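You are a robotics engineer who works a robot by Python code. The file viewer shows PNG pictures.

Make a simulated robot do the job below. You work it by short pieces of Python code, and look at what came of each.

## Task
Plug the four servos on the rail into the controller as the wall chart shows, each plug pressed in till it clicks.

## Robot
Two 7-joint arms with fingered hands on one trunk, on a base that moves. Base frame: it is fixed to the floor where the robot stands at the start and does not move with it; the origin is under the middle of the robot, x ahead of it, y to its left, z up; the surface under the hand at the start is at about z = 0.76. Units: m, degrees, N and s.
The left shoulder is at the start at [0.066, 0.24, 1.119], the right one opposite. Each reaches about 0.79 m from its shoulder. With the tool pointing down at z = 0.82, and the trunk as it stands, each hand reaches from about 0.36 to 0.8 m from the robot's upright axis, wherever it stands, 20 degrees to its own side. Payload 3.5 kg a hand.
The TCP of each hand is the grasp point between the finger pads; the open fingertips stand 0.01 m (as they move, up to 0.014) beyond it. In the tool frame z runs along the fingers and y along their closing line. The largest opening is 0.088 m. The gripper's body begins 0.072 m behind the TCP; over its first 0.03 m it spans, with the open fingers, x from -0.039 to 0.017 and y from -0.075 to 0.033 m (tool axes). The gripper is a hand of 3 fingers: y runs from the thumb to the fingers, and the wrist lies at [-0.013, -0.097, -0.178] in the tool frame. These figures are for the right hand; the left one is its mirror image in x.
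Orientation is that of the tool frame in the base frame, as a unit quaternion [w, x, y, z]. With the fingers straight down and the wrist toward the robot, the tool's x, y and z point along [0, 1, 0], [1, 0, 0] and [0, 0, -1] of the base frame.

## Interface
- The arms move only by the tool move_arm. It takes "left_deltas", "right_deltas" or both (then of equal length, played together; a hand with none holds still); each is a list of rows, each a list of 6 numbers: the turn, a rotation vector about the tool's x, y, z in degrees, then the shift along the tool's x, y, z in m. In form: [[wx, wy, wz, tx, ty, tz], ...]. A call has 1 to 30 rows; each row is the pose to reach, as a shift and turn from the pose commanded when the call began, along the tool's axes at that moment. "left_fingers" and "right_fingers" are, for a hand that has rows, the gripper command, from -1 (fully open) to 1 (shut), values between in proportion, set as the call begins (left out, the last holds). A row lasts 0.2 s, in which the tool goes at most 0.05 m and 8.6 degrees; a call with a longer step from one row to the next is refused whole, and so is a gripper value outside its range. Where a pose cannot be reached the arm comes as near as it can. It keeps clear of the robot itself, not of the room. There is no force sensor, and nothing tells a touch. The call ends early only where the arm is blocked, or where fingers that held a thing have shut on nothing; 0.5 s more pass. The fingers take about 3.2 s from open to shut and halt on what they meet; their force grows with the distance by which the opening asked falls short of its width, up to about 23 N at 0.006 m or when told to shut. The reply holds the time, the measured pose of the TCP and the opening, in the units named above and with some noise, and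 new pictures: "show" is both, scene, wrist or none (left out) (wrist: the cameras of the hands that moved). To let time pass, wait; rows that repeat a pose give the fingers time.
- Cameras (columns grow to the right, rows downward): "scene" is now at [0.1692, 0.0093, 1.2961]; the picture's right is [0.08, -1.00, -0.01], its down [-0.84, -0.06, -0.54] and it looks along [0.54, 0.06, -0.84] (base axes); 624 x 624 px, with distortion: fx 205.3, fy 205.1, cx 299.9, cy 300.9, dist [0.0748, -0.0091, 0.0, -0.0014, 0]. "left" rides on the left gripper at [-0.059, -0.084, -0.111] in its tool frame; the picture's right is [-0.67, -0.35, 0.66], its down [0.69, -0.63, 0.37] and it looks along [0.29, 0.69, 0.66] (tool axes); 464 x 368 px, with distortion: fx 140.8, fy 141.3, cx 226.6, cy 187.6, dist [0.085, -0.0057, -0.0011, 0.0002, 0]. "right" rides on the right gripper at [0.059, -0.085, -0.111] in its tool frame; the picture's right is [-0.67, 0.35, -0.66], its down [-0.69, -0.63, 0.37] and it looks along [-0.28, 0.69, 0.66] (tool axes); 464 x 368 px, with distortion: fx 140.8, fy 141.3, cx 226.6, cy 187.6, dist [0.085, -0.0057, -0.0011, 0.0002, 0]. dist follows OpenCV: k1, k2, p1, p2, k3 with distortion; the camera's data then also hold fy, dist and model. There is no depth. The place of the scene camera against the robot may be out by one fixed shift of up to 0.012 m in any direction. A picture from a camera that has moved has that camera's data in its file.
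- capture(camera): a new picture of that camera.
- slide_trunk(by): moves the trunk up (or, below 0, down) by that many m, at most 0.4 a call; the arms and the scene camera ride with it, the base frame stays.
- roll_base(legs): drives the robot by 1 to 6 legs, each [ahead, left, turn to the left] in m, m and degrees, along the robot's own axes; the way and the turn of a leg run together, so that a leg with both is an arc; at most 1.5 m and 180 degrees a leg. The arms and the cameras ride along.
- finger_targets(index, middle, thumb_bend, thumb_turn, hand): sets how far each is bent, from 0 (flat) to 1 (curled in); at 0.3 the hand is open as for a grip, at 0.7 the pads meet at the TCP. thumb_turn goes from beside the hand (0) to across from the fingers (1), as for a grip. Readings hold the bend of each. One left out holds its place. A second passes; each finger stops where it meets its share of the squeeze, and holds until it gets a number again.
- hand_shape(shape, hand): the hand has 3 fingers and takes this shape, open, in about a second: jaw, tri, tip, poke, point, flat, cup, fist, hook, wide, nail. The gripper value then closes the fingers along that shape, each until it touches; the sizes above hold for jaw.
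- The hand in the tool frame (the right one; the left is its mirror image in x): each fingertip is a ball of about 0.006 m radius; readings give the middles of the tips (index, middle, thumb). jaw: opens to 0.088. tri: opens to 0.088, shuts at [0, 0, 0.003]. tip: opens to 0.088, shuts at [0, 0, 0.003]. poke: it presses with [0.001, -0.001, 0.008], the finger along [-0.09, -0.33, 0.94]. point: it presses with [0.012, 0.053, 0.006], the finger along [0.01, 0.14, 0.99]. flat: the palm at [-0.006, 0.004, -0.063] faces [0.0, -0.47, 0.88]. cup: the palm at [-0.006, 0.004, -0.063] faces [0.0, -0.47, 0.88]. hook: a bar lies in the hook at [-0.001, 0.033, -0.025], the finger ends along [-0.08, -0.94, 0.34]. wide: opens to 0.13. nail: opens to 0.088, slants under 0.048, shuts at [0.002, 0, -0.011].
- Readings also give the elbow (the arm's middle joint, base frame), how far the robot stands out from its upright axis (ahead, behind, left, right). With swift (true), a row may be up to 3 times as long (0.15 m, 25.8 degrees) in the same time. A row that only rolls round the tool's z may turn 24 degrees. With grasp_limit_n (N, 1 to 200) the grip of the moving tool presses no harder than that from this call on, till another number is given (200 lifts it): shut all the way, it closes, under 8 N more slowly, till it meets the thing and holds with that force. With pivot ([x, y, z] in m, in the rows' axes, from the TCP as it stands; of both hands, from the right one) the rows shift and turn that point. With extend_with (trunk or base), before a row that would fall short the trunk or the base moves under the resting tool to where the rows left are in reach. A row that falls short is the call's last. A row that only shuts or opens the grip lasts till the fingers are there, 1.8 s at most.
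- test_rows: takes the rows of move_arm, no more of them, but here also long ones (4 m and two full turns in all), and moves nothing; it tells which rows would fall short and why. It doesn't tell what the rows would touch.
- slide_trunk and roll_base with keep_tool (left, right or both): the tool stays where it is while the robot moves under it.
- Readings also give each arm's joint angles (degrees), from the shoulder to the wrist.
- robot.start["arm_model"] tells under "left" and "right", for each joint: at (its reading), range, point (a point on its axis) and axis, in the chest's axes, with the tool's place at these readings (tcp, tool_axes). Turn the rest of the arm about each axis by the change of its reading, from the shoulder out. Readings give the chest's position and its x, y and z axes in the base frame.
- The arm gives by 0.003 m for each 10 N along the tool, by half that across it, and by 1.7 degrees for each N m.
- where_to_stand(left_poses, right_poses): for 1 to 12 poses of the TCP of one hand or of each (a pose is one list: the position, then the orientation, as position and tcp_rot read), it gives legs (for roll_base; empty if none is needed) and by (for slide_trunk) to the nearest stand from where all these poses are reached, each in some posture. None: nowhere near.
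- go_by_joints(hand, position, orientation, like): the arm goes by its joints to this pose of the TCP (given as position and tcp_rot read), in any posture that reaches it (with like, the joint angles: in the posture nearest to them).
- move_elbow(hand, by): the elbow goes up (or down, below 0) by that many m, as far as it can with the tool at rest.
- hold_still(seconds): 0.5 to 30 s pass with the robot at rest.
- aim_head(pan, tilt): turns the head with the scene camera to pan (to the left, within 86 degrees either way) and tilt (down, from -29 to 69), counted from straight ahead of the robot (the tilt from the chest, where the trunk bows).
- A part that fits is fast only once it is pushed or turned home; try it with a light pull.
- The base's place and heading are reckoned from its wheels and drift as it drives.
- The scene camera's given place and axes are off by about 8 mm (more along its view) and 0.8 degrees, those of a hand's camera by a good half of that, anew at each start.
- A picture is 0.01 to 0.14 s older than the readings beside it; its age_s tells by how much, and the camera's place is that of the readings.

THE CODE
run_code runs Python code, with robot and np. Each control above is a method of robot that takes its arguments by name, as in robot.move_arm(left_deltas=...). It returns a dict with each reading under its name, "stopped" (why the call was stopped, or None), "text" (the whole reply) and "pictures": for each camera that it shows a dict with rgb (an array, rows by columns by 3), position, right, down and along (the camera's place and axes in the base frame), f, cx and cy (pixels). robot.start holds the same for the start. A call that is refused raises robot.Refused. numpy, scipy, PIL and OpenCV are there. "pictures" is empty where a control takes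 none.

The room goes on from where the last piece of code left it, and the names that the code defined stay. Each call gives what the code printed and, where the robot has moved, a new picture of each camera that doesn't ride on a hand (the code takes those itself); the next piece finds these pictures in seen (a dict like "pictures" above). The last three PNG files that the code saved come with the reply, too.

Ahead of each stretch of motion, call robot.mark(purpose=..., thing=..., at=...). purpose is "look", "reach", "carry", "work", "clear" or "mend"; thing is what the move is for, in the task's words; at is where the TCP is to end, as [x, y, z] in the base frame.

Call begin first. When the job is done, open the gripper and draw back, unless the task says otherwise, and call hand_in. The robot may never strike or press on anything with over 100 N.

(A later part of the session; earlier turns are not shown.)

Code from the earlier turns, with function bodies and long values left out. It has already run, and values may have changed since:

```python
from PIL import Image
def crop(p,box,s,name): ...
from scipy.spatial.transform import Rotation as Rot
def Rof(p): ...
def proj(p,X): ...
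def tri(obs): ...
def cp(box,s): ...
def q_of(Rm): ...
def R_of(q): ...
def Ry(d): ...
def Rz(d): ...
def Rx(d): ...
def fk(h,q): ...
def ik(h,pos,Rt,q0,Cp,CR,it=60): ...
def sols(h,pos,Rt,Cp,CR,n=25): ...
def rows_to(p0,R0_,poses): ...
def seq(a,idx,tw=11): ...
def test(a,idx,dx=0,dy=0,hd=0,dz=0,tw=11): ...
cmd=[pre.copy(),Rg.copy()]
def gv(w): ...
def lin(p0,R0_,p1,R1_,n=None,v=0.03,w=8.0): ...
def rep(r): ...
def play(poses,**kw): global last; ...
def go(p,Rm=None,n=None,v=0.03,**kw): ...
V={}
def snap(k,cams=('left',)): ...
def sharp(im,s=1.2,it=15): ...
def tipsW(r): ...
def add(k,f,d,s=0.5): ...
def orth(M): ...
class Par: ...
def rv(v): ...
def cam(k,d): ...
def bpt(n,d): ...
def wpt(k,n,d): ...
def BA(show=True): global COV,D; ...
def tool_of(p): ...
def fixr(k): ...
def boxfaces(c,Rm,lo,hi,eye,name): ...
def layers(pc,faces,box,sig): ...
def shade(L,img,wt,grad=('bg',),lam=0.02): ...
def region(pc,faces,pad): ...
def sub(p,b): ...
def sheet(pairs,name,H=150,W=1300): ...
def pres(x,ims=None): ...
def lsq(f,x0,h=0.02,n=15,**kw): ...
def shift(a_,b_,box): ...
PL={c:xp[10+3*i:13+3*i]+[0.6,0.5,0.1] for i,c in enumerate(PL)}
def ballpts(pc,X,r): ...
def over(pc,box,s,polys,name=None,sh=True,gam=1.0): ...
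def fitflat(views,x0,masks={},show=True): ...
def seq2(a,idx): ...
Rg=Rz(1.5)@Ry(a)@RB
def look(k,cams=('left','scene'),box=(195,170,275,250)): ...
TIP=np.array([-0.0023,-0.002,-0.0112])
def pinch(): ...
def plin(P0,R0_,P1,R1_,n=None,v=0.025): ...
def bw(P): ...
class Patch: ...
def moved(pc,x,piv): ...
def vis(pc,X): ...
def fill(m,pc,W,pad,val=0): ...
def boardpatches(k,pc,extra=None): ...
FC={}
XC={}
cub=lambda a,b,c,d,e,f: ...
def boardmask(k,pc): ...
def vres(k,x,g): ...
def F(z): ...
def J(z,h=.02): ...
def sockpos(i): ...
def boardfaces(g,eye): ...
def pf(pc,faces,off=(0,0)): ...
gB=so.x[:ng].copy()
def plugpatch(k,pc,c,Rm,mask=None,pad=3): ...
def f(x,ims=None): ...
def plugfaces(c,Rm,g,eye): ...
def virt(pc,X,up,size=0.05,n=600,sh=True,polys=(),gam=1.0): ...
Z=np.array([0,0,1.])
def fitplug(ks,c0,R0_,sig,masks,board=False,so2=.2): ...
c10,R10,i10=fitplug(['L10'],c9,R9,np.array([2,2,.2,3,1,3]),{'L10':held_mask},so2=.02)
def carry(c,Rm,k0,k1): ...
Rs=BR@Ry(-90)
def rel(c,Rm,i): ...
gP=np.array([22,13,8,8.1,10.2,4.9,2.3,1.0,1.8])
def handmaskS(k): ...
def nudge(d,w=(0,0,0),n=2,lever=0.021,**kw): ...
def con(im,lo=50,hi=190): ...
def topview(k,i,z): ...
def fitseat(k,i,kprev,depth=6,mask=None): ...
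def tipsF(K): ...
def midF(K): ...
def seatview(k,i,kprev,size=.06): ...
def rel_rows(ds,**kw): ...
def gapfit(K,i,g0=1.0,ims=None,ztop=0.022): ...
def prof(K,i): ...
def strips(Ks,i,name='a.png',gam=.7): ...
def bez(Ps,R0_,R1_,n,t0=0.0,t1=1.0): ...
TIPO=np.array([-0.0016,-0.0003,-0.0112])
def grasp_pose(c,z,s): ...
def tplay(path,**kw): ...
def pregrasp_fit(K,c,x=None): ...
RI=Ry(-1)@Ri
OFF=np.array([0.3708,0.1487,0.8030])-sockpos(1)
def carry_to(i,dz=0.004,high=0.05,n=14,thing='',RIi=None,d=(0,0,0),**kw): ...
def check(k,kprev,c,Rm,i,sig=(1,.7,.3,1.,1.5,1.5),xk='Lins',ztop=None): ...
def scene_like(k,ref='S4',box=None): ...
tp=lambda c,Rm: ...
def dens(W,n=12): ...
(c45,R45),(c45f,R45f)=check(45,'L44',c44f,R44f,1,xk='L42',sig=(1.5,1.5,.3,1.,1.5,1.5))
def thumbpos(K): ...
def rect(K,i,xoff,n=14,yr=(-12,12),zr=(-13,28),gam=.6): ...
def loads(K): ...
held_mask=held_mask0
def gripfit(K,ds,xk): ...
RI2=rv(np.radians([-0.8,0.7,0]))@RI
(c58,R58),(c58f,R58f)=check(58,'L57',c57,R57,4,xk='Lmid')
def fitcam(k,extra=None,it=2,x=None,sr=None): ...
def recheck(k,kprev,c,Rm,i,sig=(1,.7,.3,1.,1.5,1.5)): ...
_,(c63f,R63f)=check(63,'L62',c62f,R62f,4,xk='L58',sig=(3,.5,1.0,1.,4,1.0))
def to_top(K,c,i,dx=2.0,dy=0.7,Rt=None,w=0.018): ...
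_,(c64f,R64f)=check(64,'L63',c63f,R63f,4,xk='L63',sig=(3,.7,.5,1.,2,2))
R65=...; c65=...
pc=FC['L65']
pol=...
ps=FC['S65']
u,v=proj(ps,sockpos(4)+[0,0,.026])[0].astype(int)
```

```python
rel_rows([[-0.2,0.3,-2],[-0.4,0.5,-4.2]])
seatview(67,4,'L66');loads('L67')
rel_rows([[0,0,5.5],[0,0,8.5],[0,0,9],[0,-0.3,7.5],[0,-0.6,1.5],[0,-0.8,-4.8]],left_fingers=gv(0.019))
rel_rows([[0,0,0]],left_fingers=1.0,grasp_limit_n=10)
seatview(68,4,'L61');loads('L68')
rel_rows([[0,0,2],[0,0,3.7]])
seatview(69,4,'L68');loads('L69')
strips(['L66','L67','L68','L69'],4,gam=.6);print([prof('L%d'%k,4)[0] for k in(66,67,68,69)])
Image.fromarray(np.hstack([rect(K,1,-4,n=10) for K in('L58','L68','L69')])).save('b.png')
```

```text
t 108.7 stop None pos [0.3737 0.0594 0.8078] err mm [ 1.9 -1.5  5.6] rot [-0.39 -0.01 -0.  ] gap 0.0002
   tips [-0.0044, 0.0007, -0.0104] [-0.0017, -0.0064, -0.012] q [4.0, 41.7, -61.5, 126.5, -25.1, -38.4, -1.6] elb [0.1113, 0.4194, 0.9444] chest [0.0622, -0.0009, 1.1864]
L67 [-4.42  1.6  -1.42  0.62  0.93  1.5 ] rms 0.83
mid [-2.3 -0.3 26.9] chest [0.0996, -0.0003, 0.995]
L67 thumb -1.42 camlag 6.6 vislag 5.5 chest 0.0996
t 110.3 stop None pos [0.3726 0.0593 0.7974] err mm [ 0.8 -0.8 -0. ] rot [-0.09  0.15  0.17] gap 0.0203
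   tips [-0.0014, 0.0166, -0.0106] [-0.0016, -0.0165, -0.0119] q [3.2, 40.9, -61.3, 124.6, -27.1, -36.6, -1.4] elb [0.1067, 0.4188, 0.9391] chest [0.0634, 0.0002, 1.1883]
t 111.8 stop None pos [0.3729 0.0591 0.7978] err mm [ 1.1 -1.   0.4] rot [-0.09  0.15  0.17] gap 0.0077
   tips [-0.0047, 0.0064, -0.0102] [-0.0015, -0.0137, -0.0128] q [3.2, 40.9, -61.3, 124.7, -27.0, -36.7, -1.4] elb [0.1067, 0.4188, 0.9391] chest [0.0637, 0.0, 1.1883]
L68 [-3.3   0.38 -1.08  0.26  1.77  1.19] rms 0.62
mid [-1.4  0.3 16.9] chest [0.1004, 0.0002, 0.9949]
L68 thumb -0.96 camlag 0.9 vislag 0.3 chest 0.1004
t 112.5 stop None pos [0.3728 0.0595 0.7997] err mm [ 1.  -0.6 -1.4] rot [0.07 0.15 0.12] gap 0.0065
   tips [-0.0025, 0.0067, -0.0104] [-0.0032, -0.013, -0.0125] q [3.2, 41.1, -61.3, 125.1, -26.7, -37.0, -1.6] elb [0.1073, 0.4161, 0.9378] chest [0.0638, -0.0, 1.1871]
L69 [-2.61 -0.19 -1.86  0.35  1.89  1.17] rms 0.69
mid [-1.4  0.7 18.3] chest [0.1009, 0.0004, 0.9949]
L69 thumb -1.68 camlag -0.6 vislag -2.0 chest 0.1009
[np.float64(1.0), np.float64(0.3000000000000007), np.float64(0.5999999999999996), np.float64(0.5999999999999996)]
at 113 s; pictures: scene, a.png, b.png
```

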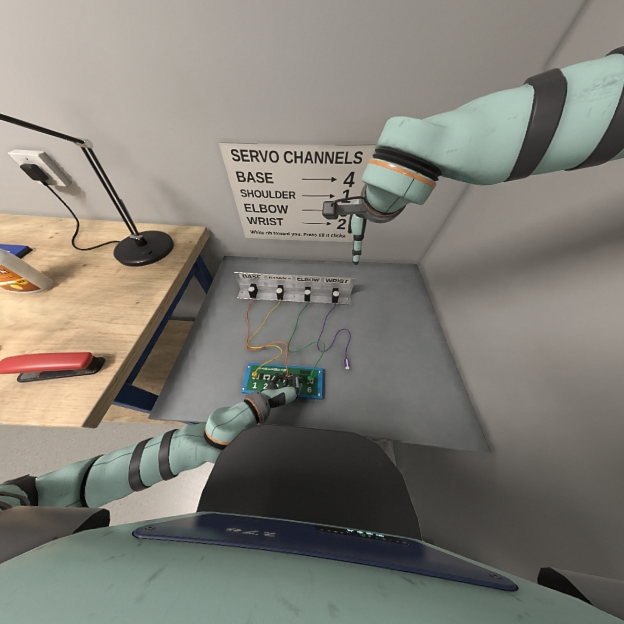

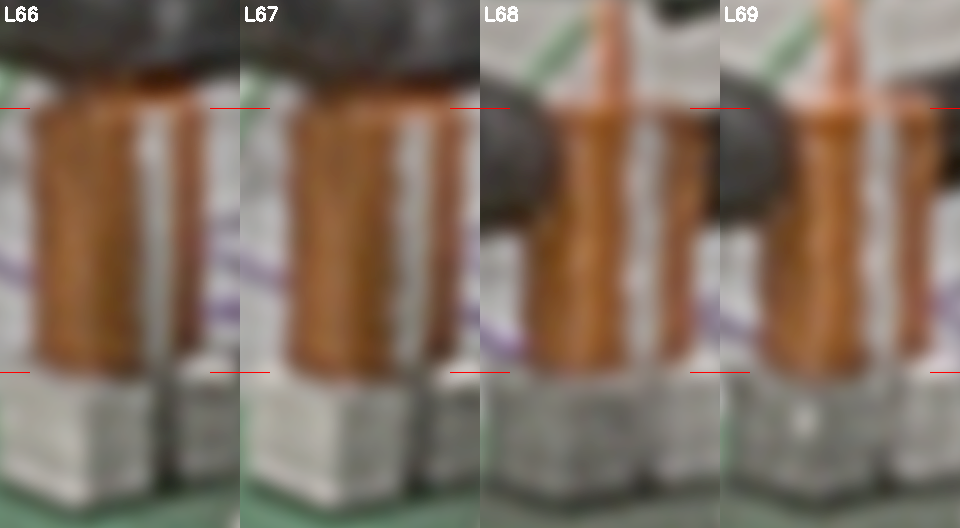

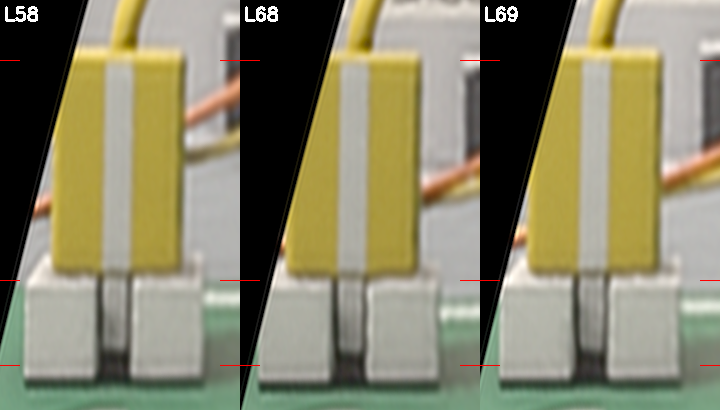

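```python
p0=cmd[0].copy()
robot.mark(purpose="clear",thing="BASE plug in channel 4",at=[float(x) for x in p0+[-0.017,0.0,0.006]])
tplay([(p0+np.array(d)/1000,cmd[1]) for d in([0,0,-3.2],[0,0,-3.2],[-4,0,-2],[-11,0,1],[-17,0,6])],left_fingers=gv(0.020),grasp_limit_n=200)
FILLED=[1,4,6]
seatview(70,4,'L68');print(prof('L70',4))
PL['pur']=np.array([412.6,-104.6,3.4])
Rm=Rz(3.4-5)@Rg;Pg=np.array([.4126,-.1046,0])+Rz(3.4)@[0.017,0,0]
pg=Pg+[0,0,.7647]-Rm@TIPO;p=Pg+[0,0,.780]-Rm@TIPO
robot.mark(purpose="reach",thing="WRIST servo's plug",at=[float(x) for x in pg])
P0=pinch();P1=p+Rm@TIP
tplay(bez([P0,P0+[-0.008,0,0.075],P1+[-0.03,0.0,0.095],P1],cmd[1],Rm,14,0.06,0.93))
look(71,('left','scene'));Image.open('a.png').save('b.png')
cp_,Rp_,d=pregrasp_fit('L71','pur',XC['L28'][1])
crop(sharp(V['L71']['rgb']),(200,90,464,368),3,'c.png')
```

```text
t 114.0 stop None pos [0.3537 0.0589 0.8077] err mm [-1.1 -1.2  0.6] rot [-0.05  0.05  0.32] gap 0.0205
   tips [-0.0015, 0.0167, -0.0094] [-0.0016, -0.017, -0.0125] q [0.8, 41.7, -61.9, 127.9, -27.7, -38.4, -2.2] elb [0.0953, 0.4231, 0.9403] chest [0.0626, 0.0015, 1.1864]
L70 [-2.92  0.87 -1.13  0.42  1.8   1.22] rms 0.61
mid [-18.3   0.5  26.3] chest [0.1002, 0.0004, 0.995]
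(np.float64(0.8000000000000007), np.float64(24.1))
t 117.3 stop None pos [ 0.4261 -0.105   0.7697] err mm [ 0.7 -1.1  0.2] rot [0.11 0.02 0.07] gap 0.0206
   tips [-0.002, 0.0168, -0.0092] [-0.0016, -0.017, -0.0125] q [52.6, 4.3, -53.7, 55.3, 111.1, -83.6, -15.9] elb [0.3364, 0.1981, 0.9848] chest [0.0646, -0.0013, 1.1869]
tipsW [ 0.4301 -0.1221  0.7779] [ 0.4322 -0.0883  0.7806] cam-tool err [ 2.  -1.4 -0.6]
L71 [ 0.35  0.08 -0.53 -0.42  0.43  0.54] rms 0.77
['L71'] [ 2.15  0.9   0.   -0.01 -0.02  1.96 -0.    0.  ] [0.04 0.05 0.02 0.05 0.05 0.24]
plug [ 0.4147 -0.1036  0.764 ] move by [ -2.8862  -1.9656 -13.9859] rot [ 2.4739 -0.0663  7.1076]
at 117 s; pictures: scene, b.png, a.png, c.png
```

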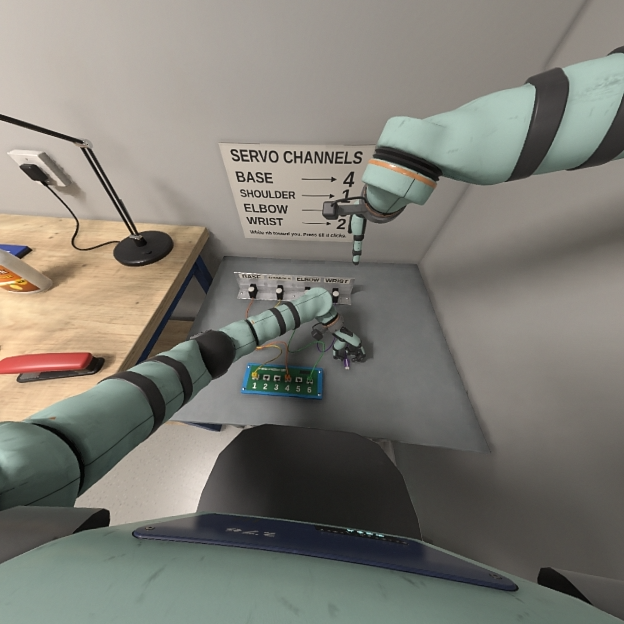

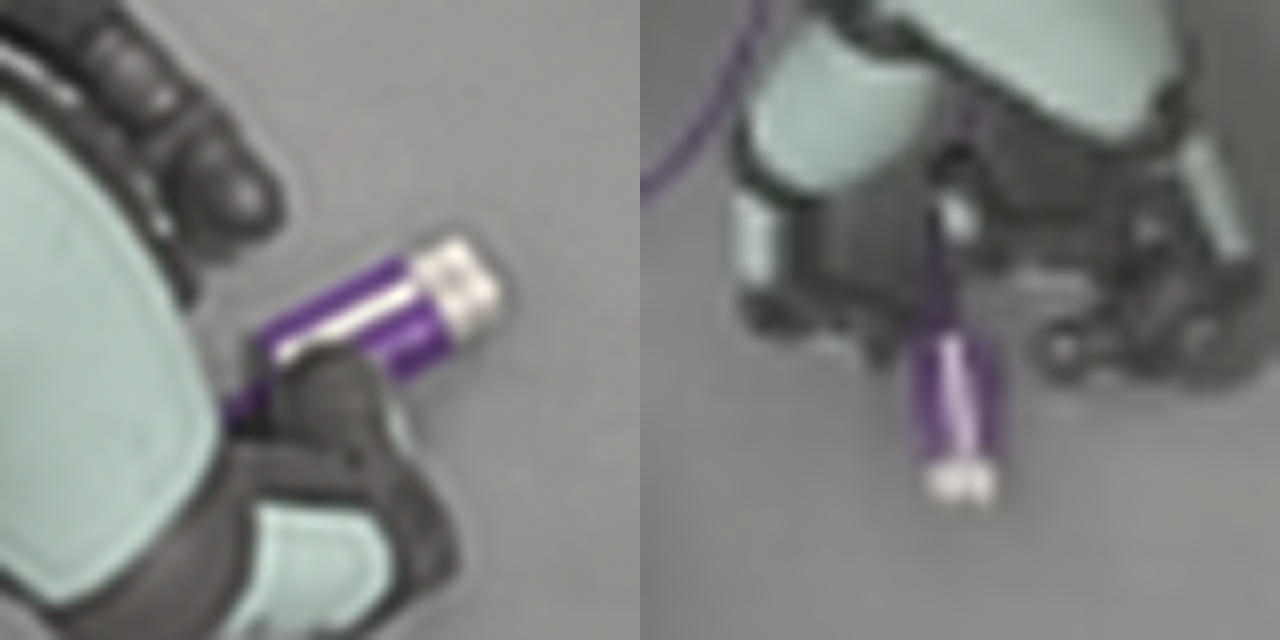

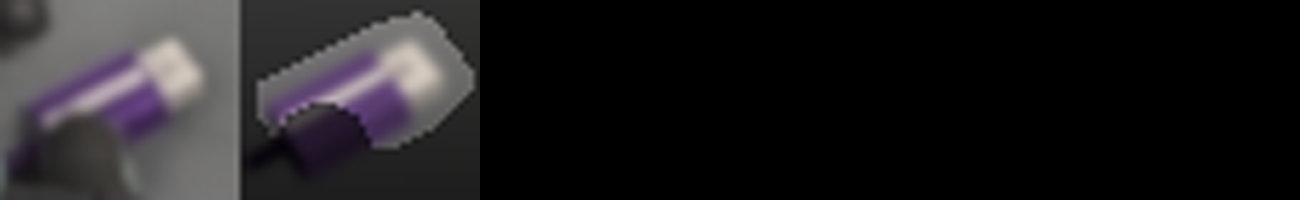

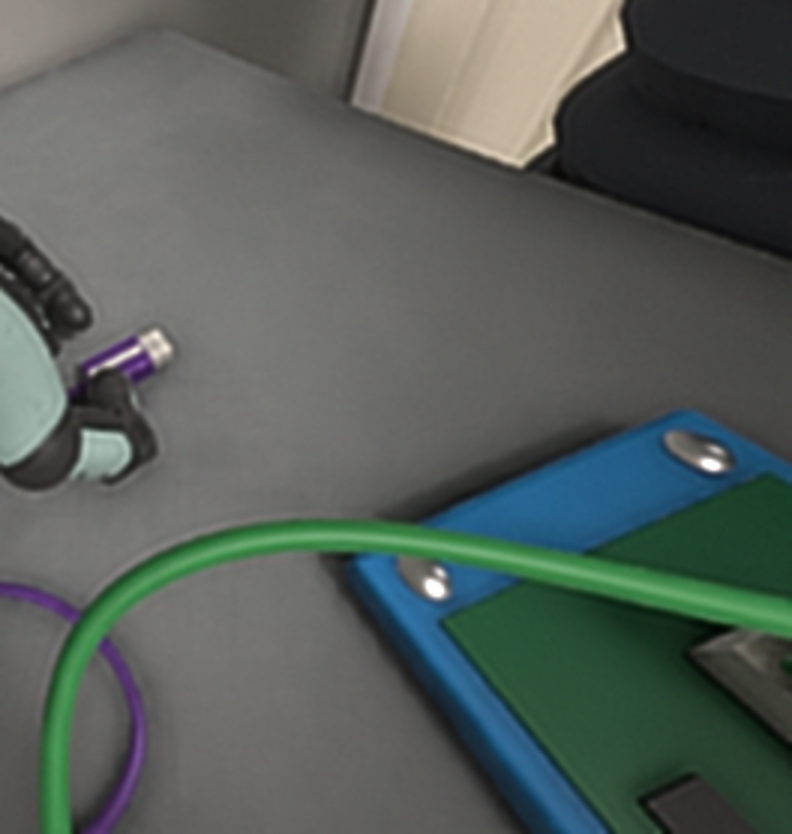

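```python
rel_rows([[0.3,0.6,-4],[0.4,0.9,-9],[0.4,0.9,-13],[0.4,0.9,-15.6]])
rel_rows([[0,0,0]],left_fingers=1.0,grasp_limit_n=9)
look(72,('left','scene'));Image.open('a.png').save('b.png')
V['L72']['filled']=list(FILLED);fitcam('L72',x=XC['L71'][1],it=1)
c72,R72,ims=fitplug(['L72'],cp_,Rp_,np.array([2,2,.05,2,1,4]),{'L72':held_mask},so2=.02);sheet(ims,'a.png',200)
cw,Rw=carry(c10,R10,'L10','L72');print((c72-cw)*1000,np.degrees(Rot.from_matrix(R72@Rw.T).as_rotvec()),'thumb',shift('L10','L72',(224,226,252,243)))
```

```text
t 118.6 stop None pos [ 0.4266 -0.1038  0.7566] err mm [ 0.8 -0.8  2.7] rot [-0.03  0.02 -0.01] gap 0.0213
   tips [-0.0026, 0.0158, -0.0109] [-0.0016, -0.017, -0.0125] q [52.3, 2.7, -53.1, 51.0, 111.0, -83.1, -19.4] elb [0.3373, 0.1924, 0.9822] chest [0.0629, -0.0007, 1.1868]
t 120.1 stop None pos [ 0.4272 -0.1024  0.7558] err mm [1.4 0.6 1.9] rot [-0.03  0.02 -0.01] gap 0.0108
   tips [-0.0033, 0.0095, -0.0105] [-0.0026, -0.013, -0.0132] q [52.2, 2.7, -53.1, 51.0, 110.9, -83.0, -19.5] elb [0.3344, 0.1916, 0.9838] chest [0.0638, -0.0, 1.1868]
tipsW [ 0.4302 -0.114   0.7657] [ 0.4322 -0.0915  0.7677] cam-tool err [ 2.  -1.5  1.1]
L72 [ 0.35  0.08 -0.53 -0.42  0.43  0.54] rms 0.81
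['L72'] [-0.16  1.21  0.   -3.39 -1.69 -4.16 -0.   -0.  ] [0.04 0.06 0.02 0.64 0.29 0.27]
[-3.6417 -1.5688 -0.0626] [-0.9062 -2.1334  2.9583] thumb [ 0.3444 -0.4484]
at 120 s; pictures: scene, b.png, a.png
```

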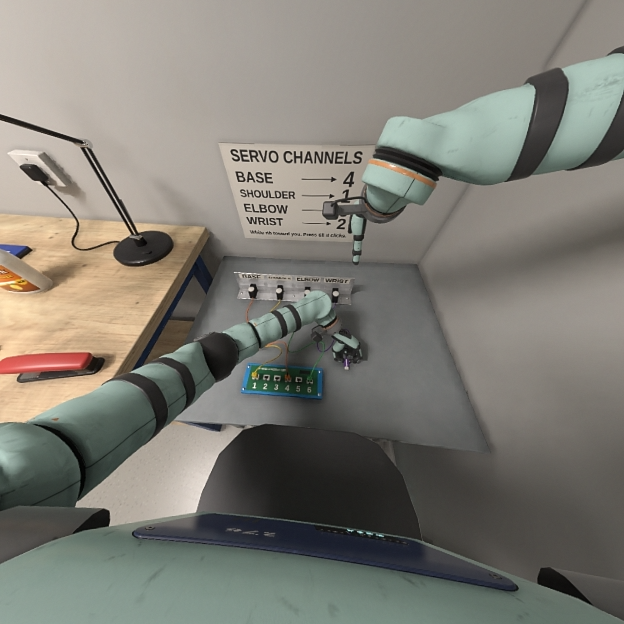

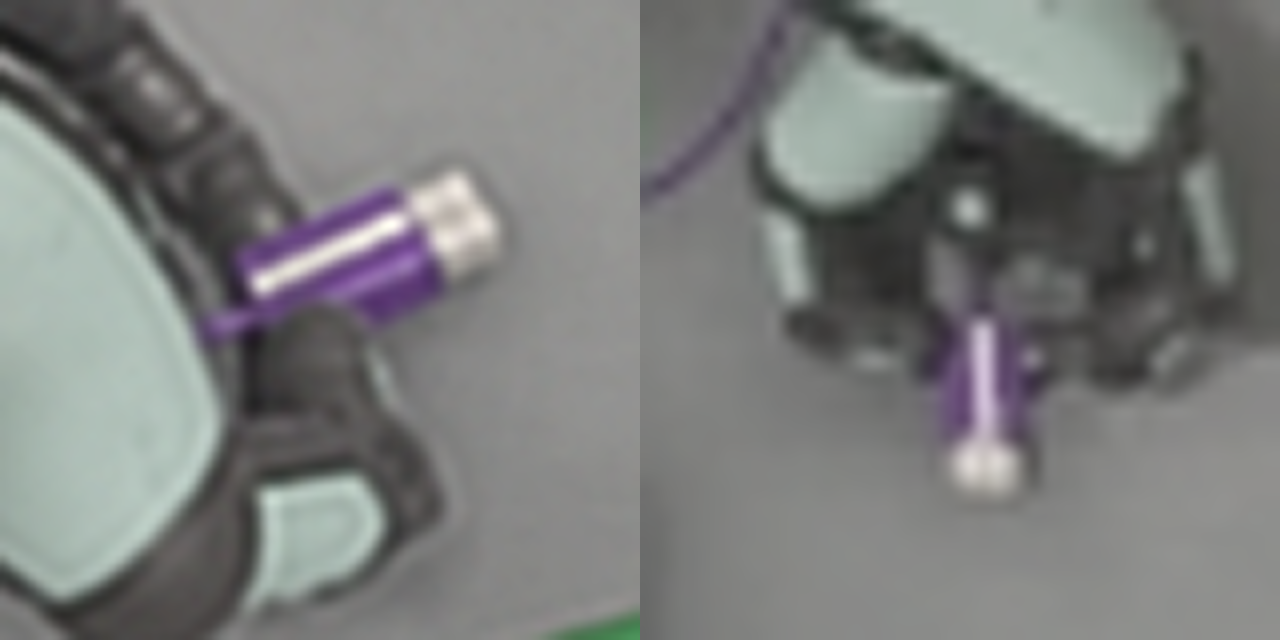

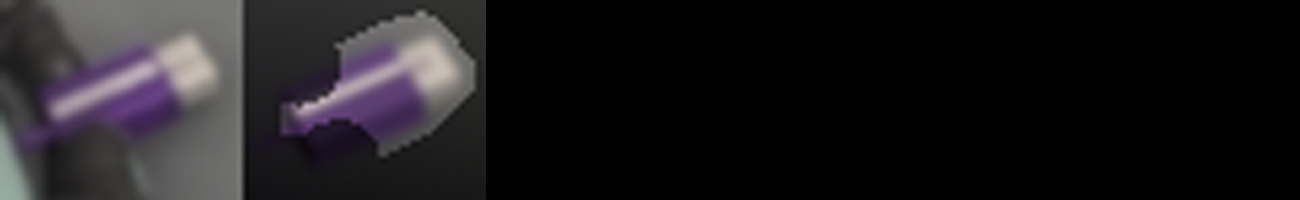

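```python
import inspect
print(cmd, pinch(), FILLED, sockpos(2), XC.keys())
```

```text
[array([ 0.4258, -0.103 ,  0.7539]), array([[ 0.866 , -0.0017, -0.5   ],
       [-0.0015, -1.    ,  0.0009],
       [-0.5   , -0.    , -0.866 ]])] [ 0.4294 -0.101   0.7648] [1, 4, 6] [0.3594 0.122  0.7831] dict_keys(['L3', 'L5', 'L9', 'L10', 'L11', 'L12', 'S4', 'L4', 'S0', 'R0', 'S9', 'L13', 'L14', 'L15', 'L16', 'L17', 'L18', 'L19', 'L20', 'L21', 'L22', 'L23', 'L24', 'L25', 'L26', 'L27', 'L28', 'L29', 'L30', 'Lins', 'L31', 'L32', 'L33', 'L34', 'L35', 'L36', 'L37', 'L38', 'L39', 'L40', 'L41', 'L42', 'L43', 'L44', 'L45', 'L46', 'L47', 'L48', 'L49', 'L50', 'L51', 'L52', 'L53', 'L54', 'L55', 'L56', 'L57', 'Lmid', 'L58', 'L59', 'L60', 'L61', 'L62', 'L63', 'L64', 'L65', 'L66', 'L67', 'L68', 'L69', 'L70', 'L71', 'L72'])
at 120 s; pictures: none, as the robot has not moved
```

```python
def predict(c,Rm,K0,p,Rt,xk):
    p0,R0=tool_of(V[K0]);pc=cam(K0,D);Q=Rt@R0.T
    q=dict(pc);Rc=Q@Rof(pc);q.update(position=p+Q@(pc['position']-p0),right=Rc[:,0],down=Rc[:,1],along=Rc[:,2])
    FC['pred']=moved(q,XC[xk][1],p);return carry(c,Rm,K0,'pred')
Rt2=rv(np.radians([6,0,0]))@RI2
for xk in ['L44','L45','L46','L58','L59','L66','L67','Lins','Lmid']:
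    P1=sockpos(2)+OFF+[0,0,0.0035+.0036]+RI@TIP
    print(xk,XC[xk][1].round(2),(XC[xk][2]).round(3) if XC[xk][2] is not None else None)
    rel(*predict(c72,R72,'L72',P1-Rt2@TIP,Rt2,xk),2)
```

```text
L44 [-2.8   0.8  -1.92  0.44  0.59  0.1 ] [0.374 0.149 0.807]
tip-socket mm [-0.53  1.27  3.12] top [-1.61 -0.47 33.15] tilt [ 3.4 -2.  -2.9]
L45 [-3.51  0.46 -1.    0.47  0.56  0.11] [0.375 0.148 0.804]
tip-socket mm [-1.23  0.95  4.04] top [-2.33 -0.81 34.07] tilt [ 3.4 -2.  -2.9]
L46 [-2.39  0.72 -0.31  0.41  0.57  0.15] [0.373 0.147 0.799]
tip-socket mm [-0.11  1.18  4.73] top [-1.2  -0.55 34.76] tilt [ 3.4 -2.  -2.9]
L58 [-1.25  0.05 -1.11  0.43  1.22  0.89] [0.37  0.059 0.803]
tip-socket mm [0.74 0.39 4.03] top [ 0.01 -1.37 34.07] tilt [ 3.4 -1.3 -2.1]
L59 [-2.6   0.17 -2.85  0.41  1.43  0.86] [0.372 0.059 0.803]
tip-socket mm [-0.69  0.51  2.33] top [-1.31 -1.23 32.37] tilt [ 3.4 -1.1 -2.2]
L66 [-3.82  0.03 -3.16  0.58  1.49  0.88] [0.376 0.059 0.811]
tip-socket mm [-1.94  0.44  2.04] top [-2.53 -1.39 32.08] tilt [ 3.5 -1.  -2.2]
L67 [-4.42  1.6  -1.42  0.62  0.93  1.5 ] [0.374 0.057 0.809]
tip-socket mm [-2.35  1.93  3.68] top [-3.21  0.06 33.71] tilt [ 3.6 -1.6 -1.5]
Lins [-1.8   0.2  -1.7   0.45  0.6   0.3 ] None
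tip-socket mm [0.45 0.64 3.35] top [-0.62 -1.11 33.38] tilt [ 3.4 -1.9 -2.7]
Lmid [-1.44 -0.58 -1.27  0.47  0.8   0.95] None
tip-socket mm [ 0.7  -0.24  3.81] top [-0.24 -2.02 33.84] tilt [ 3.4 -1.7 -2.1]
at 120 s; pictures: none, as the robot has not moved
```

```python
s=robot.capture(camera='scene')['pictures']['scene'];l=robot.capture(camera='left')['pictures']['left']
Image.fromarray(s['rgb']).crop((170,150,470,400)).resize((1200,1000),Image.LANCZOS).save('a.png')
Image.fromarray(l['rgb']).resize((1160,920),Image.LANCZOS).save('b.png')
Rt2=rv(np.radians([0,1.5,2.5]))@rv(np.radians([6,0,0]))@RI2
P1=sockpos(2)+OFF+[0,0,0.0035+.0036]+RI@TIP+np.array([.7,-.8,0])/1000
for xk in ['L45','L58','Lins']: rel(*predict(c72,R72,'L72',P1-Rt2@TIP,Rt2,xk),2)
```

```text
tip-socket mm [-1.27  0.21  4.  ] top [-1.51 -1.59 34.05] tilt [ 3.4 -0.4 -0.4]
tip-socket mm [ 0.71 -0.36  4.01] top [ 0.83 -2.15 34.05] tilt [3.4 0.3 0.3]
tip-socket mm [ 0.42 -0.1   3.31] top [ 0.2  -1.9  33.36] tilt [ 3.4 -0.4 -0.2]
at 120 s; pictures: a.png, b.png
```

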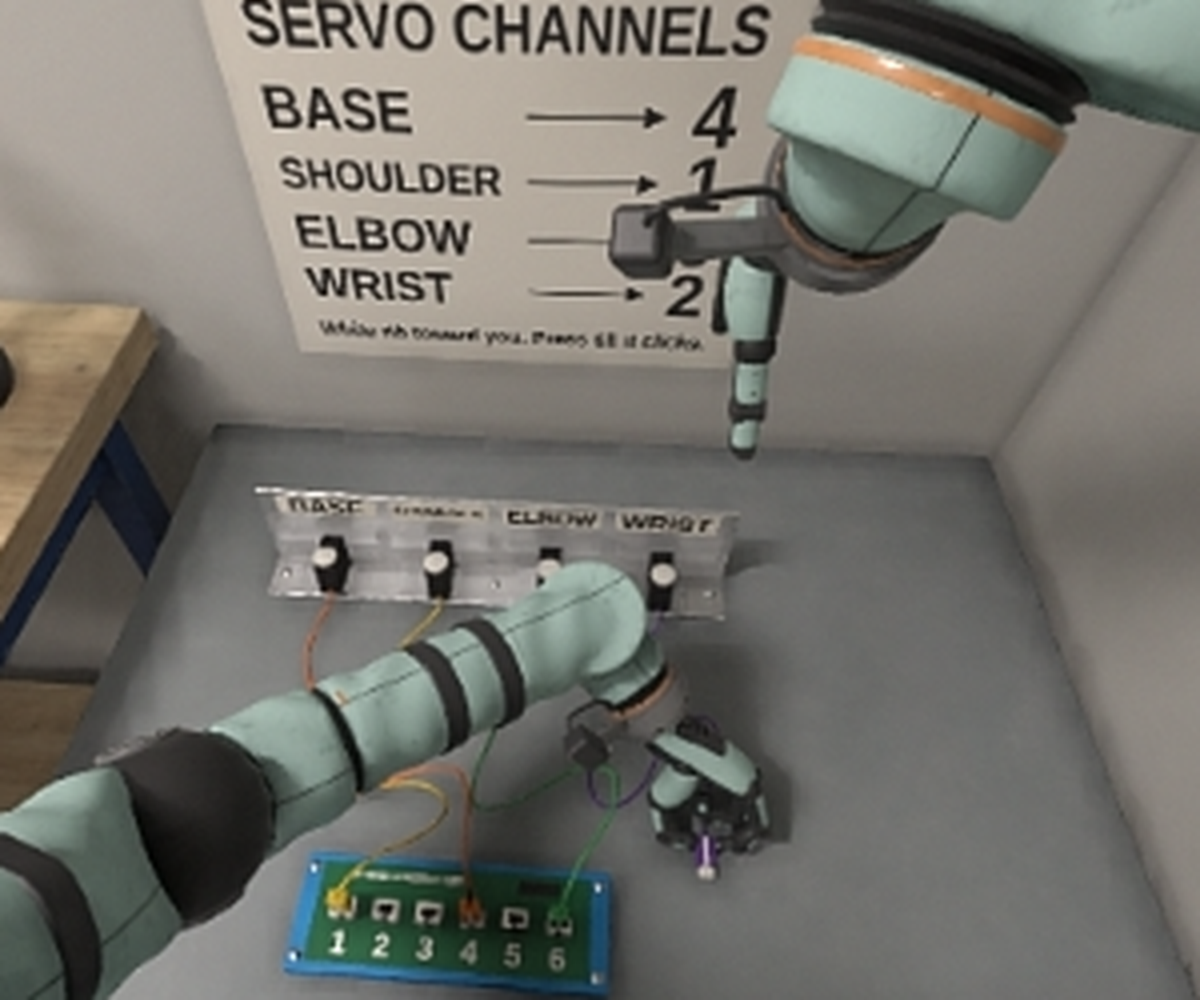

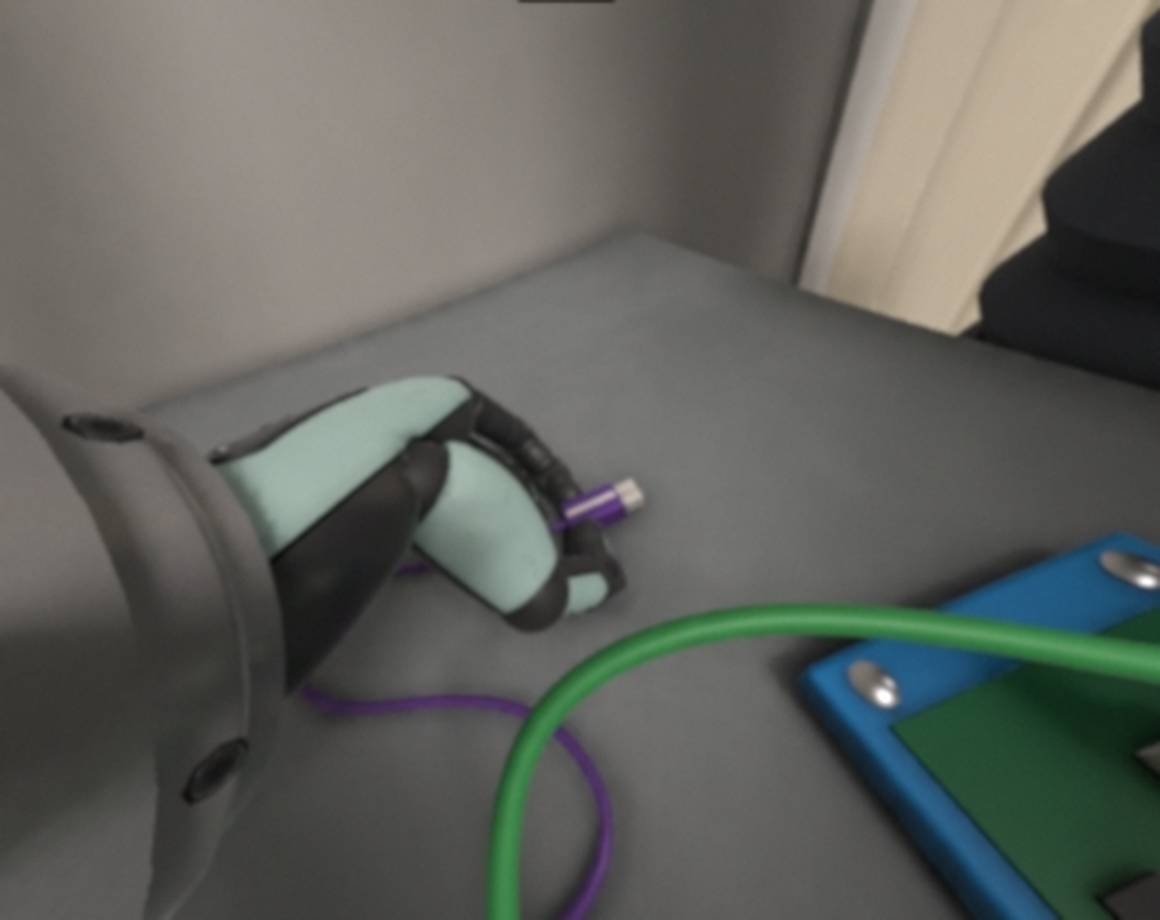

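```python
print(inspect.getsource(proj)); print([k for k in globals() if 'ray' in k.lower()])
snap(73,('left','scene','right'));fixr('L73')
pl=cam('L73',D);ps=cam('S73',D)
import cv2
def rays(pc,uv):
    Km=np.array([[pc['f'],0,pc['cx']],[0,pc.get('fy',pc['f']),pc['cy']],[0,0,1]])
    u=cv2.undistortPointsIter(np.array(uv,float).reshape(-1,1,2),Km,np.array(pc['dist'],float),None,None,(3,100,1e-9)).reshape(-1,2)
    d=np.c_[u,np.ones(len(u))]@Rof(pc).T;return d/np.linalg.norm(d,axis=1)[:,None]
gl=np.array([(1150,662),(1000,640),(900,626),(800,618),(700,628),(620,655),(560,700),(520,770),(505,850),(505,910)])/2.5
gs=np.array([(566,905),(585,865),(600,835),(614,805),(615,780),(604,768),(580,772),(550,785),(510,803),(480,805)])/4+[170,150]
def dens(a,n=20): return np.concatenate([np.linspace(a[i],a[i+1],n,endpoint=False) for i in range(len(a)-1)])
dl=rays(pl,gl);ds=rays(ps,dens(gs))
for d in dl:
    best=None
    for e in ds:
        t=np.linalg.lstsq(np.c_[d,-e],ps['position']-pl['position'],rcond=None)[0];a=pl['position']+t[0]*d;b=ps['position']+t[1]*e
        if best is None or np.linalg.norm(a-b)<best[0]: best=(np.linalg.norm(a-b),a)
    print(round(best[0],4),best[1])
print(pl['position'])
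Image.fromarray(V['R73']['rgb']).resize((1392,1104),Image.LANCZOS).save('a.png')
```

```text
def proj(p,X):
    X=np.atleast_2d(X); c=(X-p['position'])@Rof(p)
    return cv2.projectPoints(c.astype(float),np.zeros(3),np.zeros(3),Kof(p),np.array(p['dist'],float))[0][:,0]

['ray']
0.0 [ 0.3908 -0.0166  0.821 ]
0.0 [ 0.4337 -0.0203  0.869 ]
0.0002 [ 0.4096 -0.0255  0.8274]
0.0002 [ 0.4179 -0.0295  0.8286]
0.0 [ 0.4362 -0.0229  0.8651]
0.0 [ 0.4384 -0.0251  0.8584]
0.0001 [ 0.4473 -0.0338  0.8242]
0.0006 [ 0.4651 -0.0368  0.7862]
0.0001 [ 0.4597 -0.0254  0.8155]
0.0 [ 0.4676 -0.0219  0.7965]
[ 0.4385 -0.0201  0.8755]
at 120 s; pictures: a.png
```

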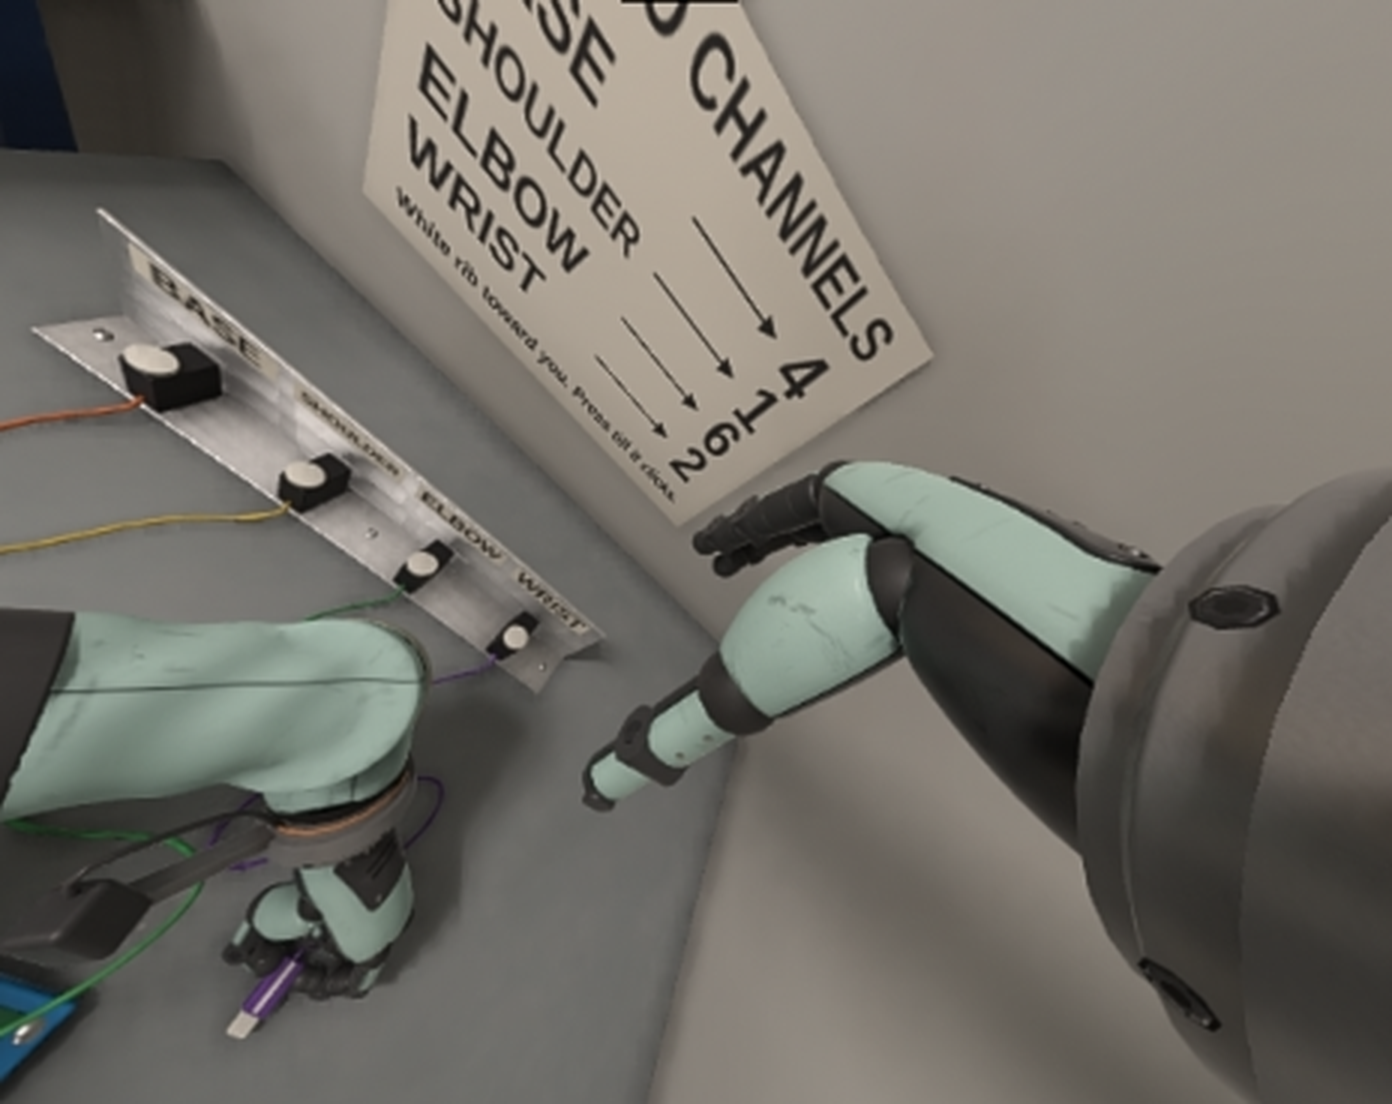

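```python
carry_to(2,dz=0.0035+0.0030,high=0.105,n=15,thing='WRIST servo plug to channel 2',RIi=Rt2,d=(.7,-.8,0))
_,(c74,R74)=check(74,'L72',c72,R72,2,xk='Lins',sig=(1,.5,1,1,4,1))
```

```text
t 124.1 stop None pos [0.3706 0.1197 0.8087] err mm [-1.   1.  -0.2] rot [ 0.03  0.02 -0.05] gap 0.0072
   tips [-0.002, 0.0091, -0.0103] [-0.0024, -0.0123, -0.011] q [-0.2, 49.7, -56.0, 131.8, -17.3, -40.4, -7.2] elb [0.0923, 0.454, 0.9688] chest [0.0623, 0.0002, 1.1869]
L74 [-1.02 -1.48 -1.91  0.39  0.58  0.31] rms 0.56
rigid tip-socket mm [ 1.33 -0.92  3.06] top [ 1.06 -2.73 33.11] tilt [ 3.4 -0.5 -0.4]
['L74'] [-0.17 -0.31 -2.48  1.09 -0.2  -0.69 -0.    0.  ] [0.1  0.16 0.24 0.47 0.59 0.38]
tip-socket mm [ 3.83 -1.14  2.9 ] top [ 3.46 -3.31 32.92] tilt [ 4.1 -0.7  0.7]
S74 shift [ 0.1334 -0.3975] unexpl [-0.0275 -0.0174]
at 124 s; pictures: scene, a.png
```

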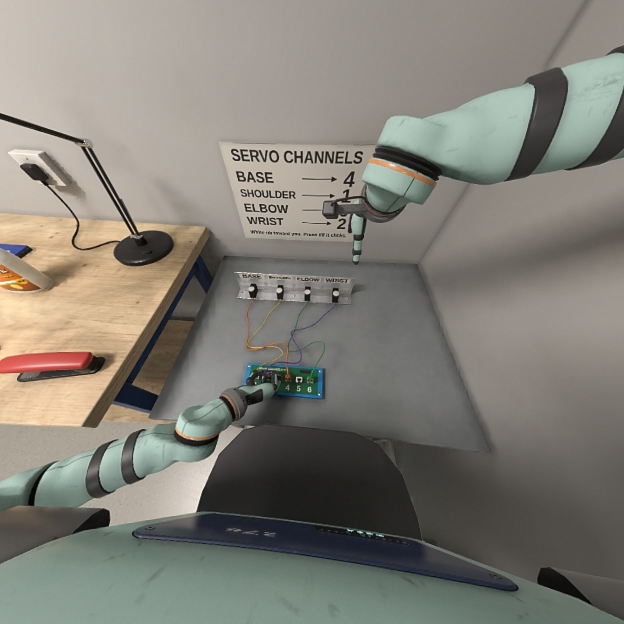

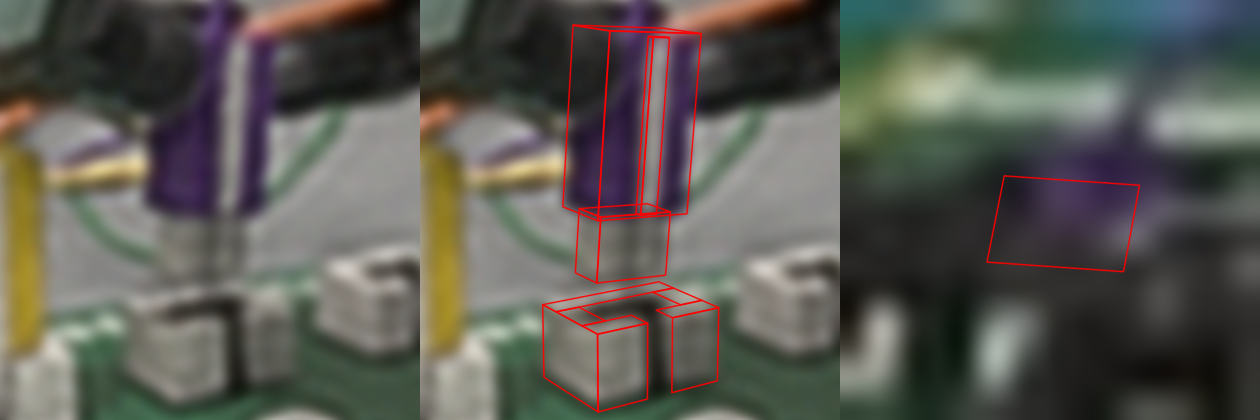

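```python
import re
cs=sorted([int(k[1:]) for k in globals() if re.fullmatch(r'c\d\d',k) and 'R'+k[1:] in globals() and 'L'+k[1:] in FC])
for n in cs:
    K='L%d'%n;c=globals()['c%d'%n];Rm=globals()['R%d'%n]
    if np.shape(c)!=(3,) or np.shape(Rm)!=(3,3): continue
    cc,RR=carry(c,Rm,K,'L74');m=midF('L74');r=V[K]['r']
    tk=[k for k in r if 'tip' in k and 'left' in k][0];T=np.array(r[tk])
    print(K,'ball mid in plug frame',(RR.T@(m-cc)*1000).round(1),'tips y',(T[[0,2],1]*1000).round(1),'mid',(T[[0,2]].mean(0)*1000).round(1),'tilt',np.degrees(Rot.from_matrix(RR@Rs.T).as_rotvec()).round(1))
```

```text
L10 ball mid in plug frame [12.7  0.2  2.7] tips y [  9.2 -13.1] mid [ -2.4  -2.  -11.2] tilt [6.3 1.8 0.5]
L11 ball mid in plug frame [12.5 -0.   3. ] tips y [  9.2 -13.1] mid [ -2.4  -2.  -11.2] tilt [6.2 2.7 1.5]
L12 ball mid in plug frame [12.8  0.1  3. ] tips y [  7.7 -13.1] mid [ -2.6  -2.7 -10.9] tilt [4.6 2.1 8.9]
L13 ball mid in plug frame [13. -0.  3.] tips y [  9.3 -13.1] mid [ -2.4  -1.9 -10.8] tilt [6.2 2.7 1.5]
L14 ball mid in plug frame [13.  0.  3.] tips y [  9.3 -13.1] mid [ -2.4  -1.9 -10.8] tilt [6.2 2.7 1.5]
L15 ball mid in plug frame [13.  0.  3.] tips y [  9.3 -13.2] mid [ -2.2  -2.  -10.8] tilt [6.2 2.7 1.5]
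L16 ball mid in plug frame [13. -0.  3.] tips y [  9.3 -13.2] mid [ -2.2  -2.  -10.8] tilt [6.2 2.7 1.5]
L17 ball mid in plug frame [10. -0.  3.] tips y [  9.3 -13.2] mid [ -2.2  -2.  -10.8] tilt [6.2 2.7 1.5]
L18 ball mid in plug frame [10. -0.  3.] tips y [  9.3 -13.7] mid [ -2.   -2.2 -10.9] tilt [6.2 2.7 1.5]
L19 ball mid in plug frame [ 7.1 -0.1  3. ] tips y [  7.8 -12.9] mid [ -0.4  -2.6 -10.8] tilt [6.2 2.7 1.5]
L20 ball mid in plug frame [ 6.6 -0.1  3. ] tips y [  7.8 -12.7] mid [ -0.9  -2.4 -11. ] tilt [6.2 2.7 1.5]
L21 ball mid in plug frame [ 6.6 -0.1  3. ] tips y [  8.2 -12.4] mid [ -4.2  -2.1 -11.4] tilt [6.2 2.7 1.5]
L22 ball mid in plug frame [26.2 -4.4 -4.5] tips y [ 17.1 -17.4] mid [ -2.4  -0.1 -10.8] tilt [ 0.4 -3.8  0.8]
L23 ball mid in plug frame [26.5 -0.4 -2. ] tips y [ 8.1 -8. ] mid [ -2.6   0.  -10.1] tilt [ 3.5 -2.3  2.3]
L30 ball mid in plug frame [12.4  0.2  2.8] tips y [  9.6 -11.8] mid [ -2.6  -1.1 -11.6] tilt [7.2 1.9 0.8]
L31 ball mid in plug frame [12.4  0.2  2.8] tips y [  9.1 -11.5] mid [ -1.9  -1.2 -11.2] tilt [7.2 1.9 0.8]
L32 ball mid in plug frame [11.5  0.2  3.3] tips y [  9.7 -11.5] mid [ -1.4  -0.9 -11. ] tilt [7.  1.  1.6]
L33 ball mid in plug frame [11.8  0.5  4. ] tips y [  9.7 -11.5] mid [ -1.4  -0.9 -11. ] tilt [7.5 1.  3.3]
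L34 ball mid in plug frame [11.6  2.6  3.9] tips y [  8.5 -11.5] mid [ -1.8  -1.5 -10.8] tilt [11.1  2.3  7.3]
L42 ball mid in plug frame [14.2 -0.6  0. ] tips y [  5.7 -14.1] mid [ -2.8  -4.2 -10.1] tilt [7.6 0.9 1.4]
L43 ball mid in plug frame [14.2 -0.6  0. ] tips y [  5.7 -15. ] mid [ -1.8  -4.6 -10.8] tilt [7.6 0.9 1.4]
L44 ball mid in plug frame [13.4 -1.2 -0. ] tips y [  5.7 -15. ] mid [ -1.8  -4.6 -10.8] tilt [6.8 0.7 1.3]
L45 ball mid in plug frame [13.1 -1.2 -0.2] tips y [  5.7 -15. ] mid [ -1.8  -4.6 -10.8] tilt [6.5 0.2 0.7]
L46 ball mid in plug frame [13.1 -1.2 -0.2] tips y [  5.7 -14.3] mid [ -1.5  -4.3 -11.2] tilt [6.5 0.2 0.7]
L57 ball mid in plug frame [9.9 1.1 2.7] tips y [ 10.2 -12.5] mid [ -2.8  -1.2 -11.8] tilt [ 5.4  1.5 -0.5]
L58 ball mid in plug frame [10.   1.2  2.9] tips y [  9.3 -11.8] mid [ -2.6  -1.3 -10.6] tilt [ 5.4  1.3 -0.5]
L59 ball mid in plug frame [ 6.3 -0.6 -0.3] tips y [  9.4 -12.4] mid [ -1.9  -1.5 -11. ] tilt [4.9 0.4 1.4]
L65 ball mid in plug frame [27.4  0.7  4.4] tips y [ 15.3 -16.2] mid [ -2.6  -0.4 -11.2] tilt [1.9 6.6 3.7]
L72 ball mid in plug frame [16.5  1.   2.3] tips y [  9.5 -13. ] mid [ -2.9  -1.7 -11.8] tilt [ 3.4 -0.5 -0.4]
L74 ball mid in plug frame [16.6  1.6  4.7] tips y [  9.1 -12.3] mid [ -2.2  -1.6 -10.6] tilt [ 4.1 -0.7  0.7]
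at 124 s; pictures: none, as the robot has not moved
```

```python
def polys(K,c,Rm): return [W for g in plugfaces(c,Rm,gP,FC[K]['position']) for n,W in g if n[0] in 'bnr']
box=(212,180,282,222)
rows=[]
for K,c,Rm in[('L72',c72,R72),('L74',c74,R74),('L58',c58,R58)]:
    rows.append(np.hstack([over(FC[K],box,10,[],gam=.7),over(FC[K],box,10,polys(K,c,Rm),gam=.7)]))
Image.fromarray(np.vstack(rows)).save('a.png')
ims=[]
for k,i,c,Rm in[(74,2,c74,R74),(74,2)+carry(c72,R72,'L72','L74'),(58,4,c58,R58),(45,1,c45,R45)]:
    K='S%d'%k
    if K not in FC: scene_like(K)
    pc=FC[K];u,v=proj(pc,sockpos(i)+[0,0,.033])[0].astype(int)
    ims.append(over(pc,(u-12,v-10,u+13,v+10),24,[W for g in plugfaces(c,Rm,gP,pc['position']) for n,W in g if n[:2]=='bx'],sh=False,gam=.7))
Image.fromarray(np.vstack([np.hstack(ims[:2]),np.hstack(ims[2:])])).save('b.png')
```

```text
at 124 s; pictures: a.png, b.png
```

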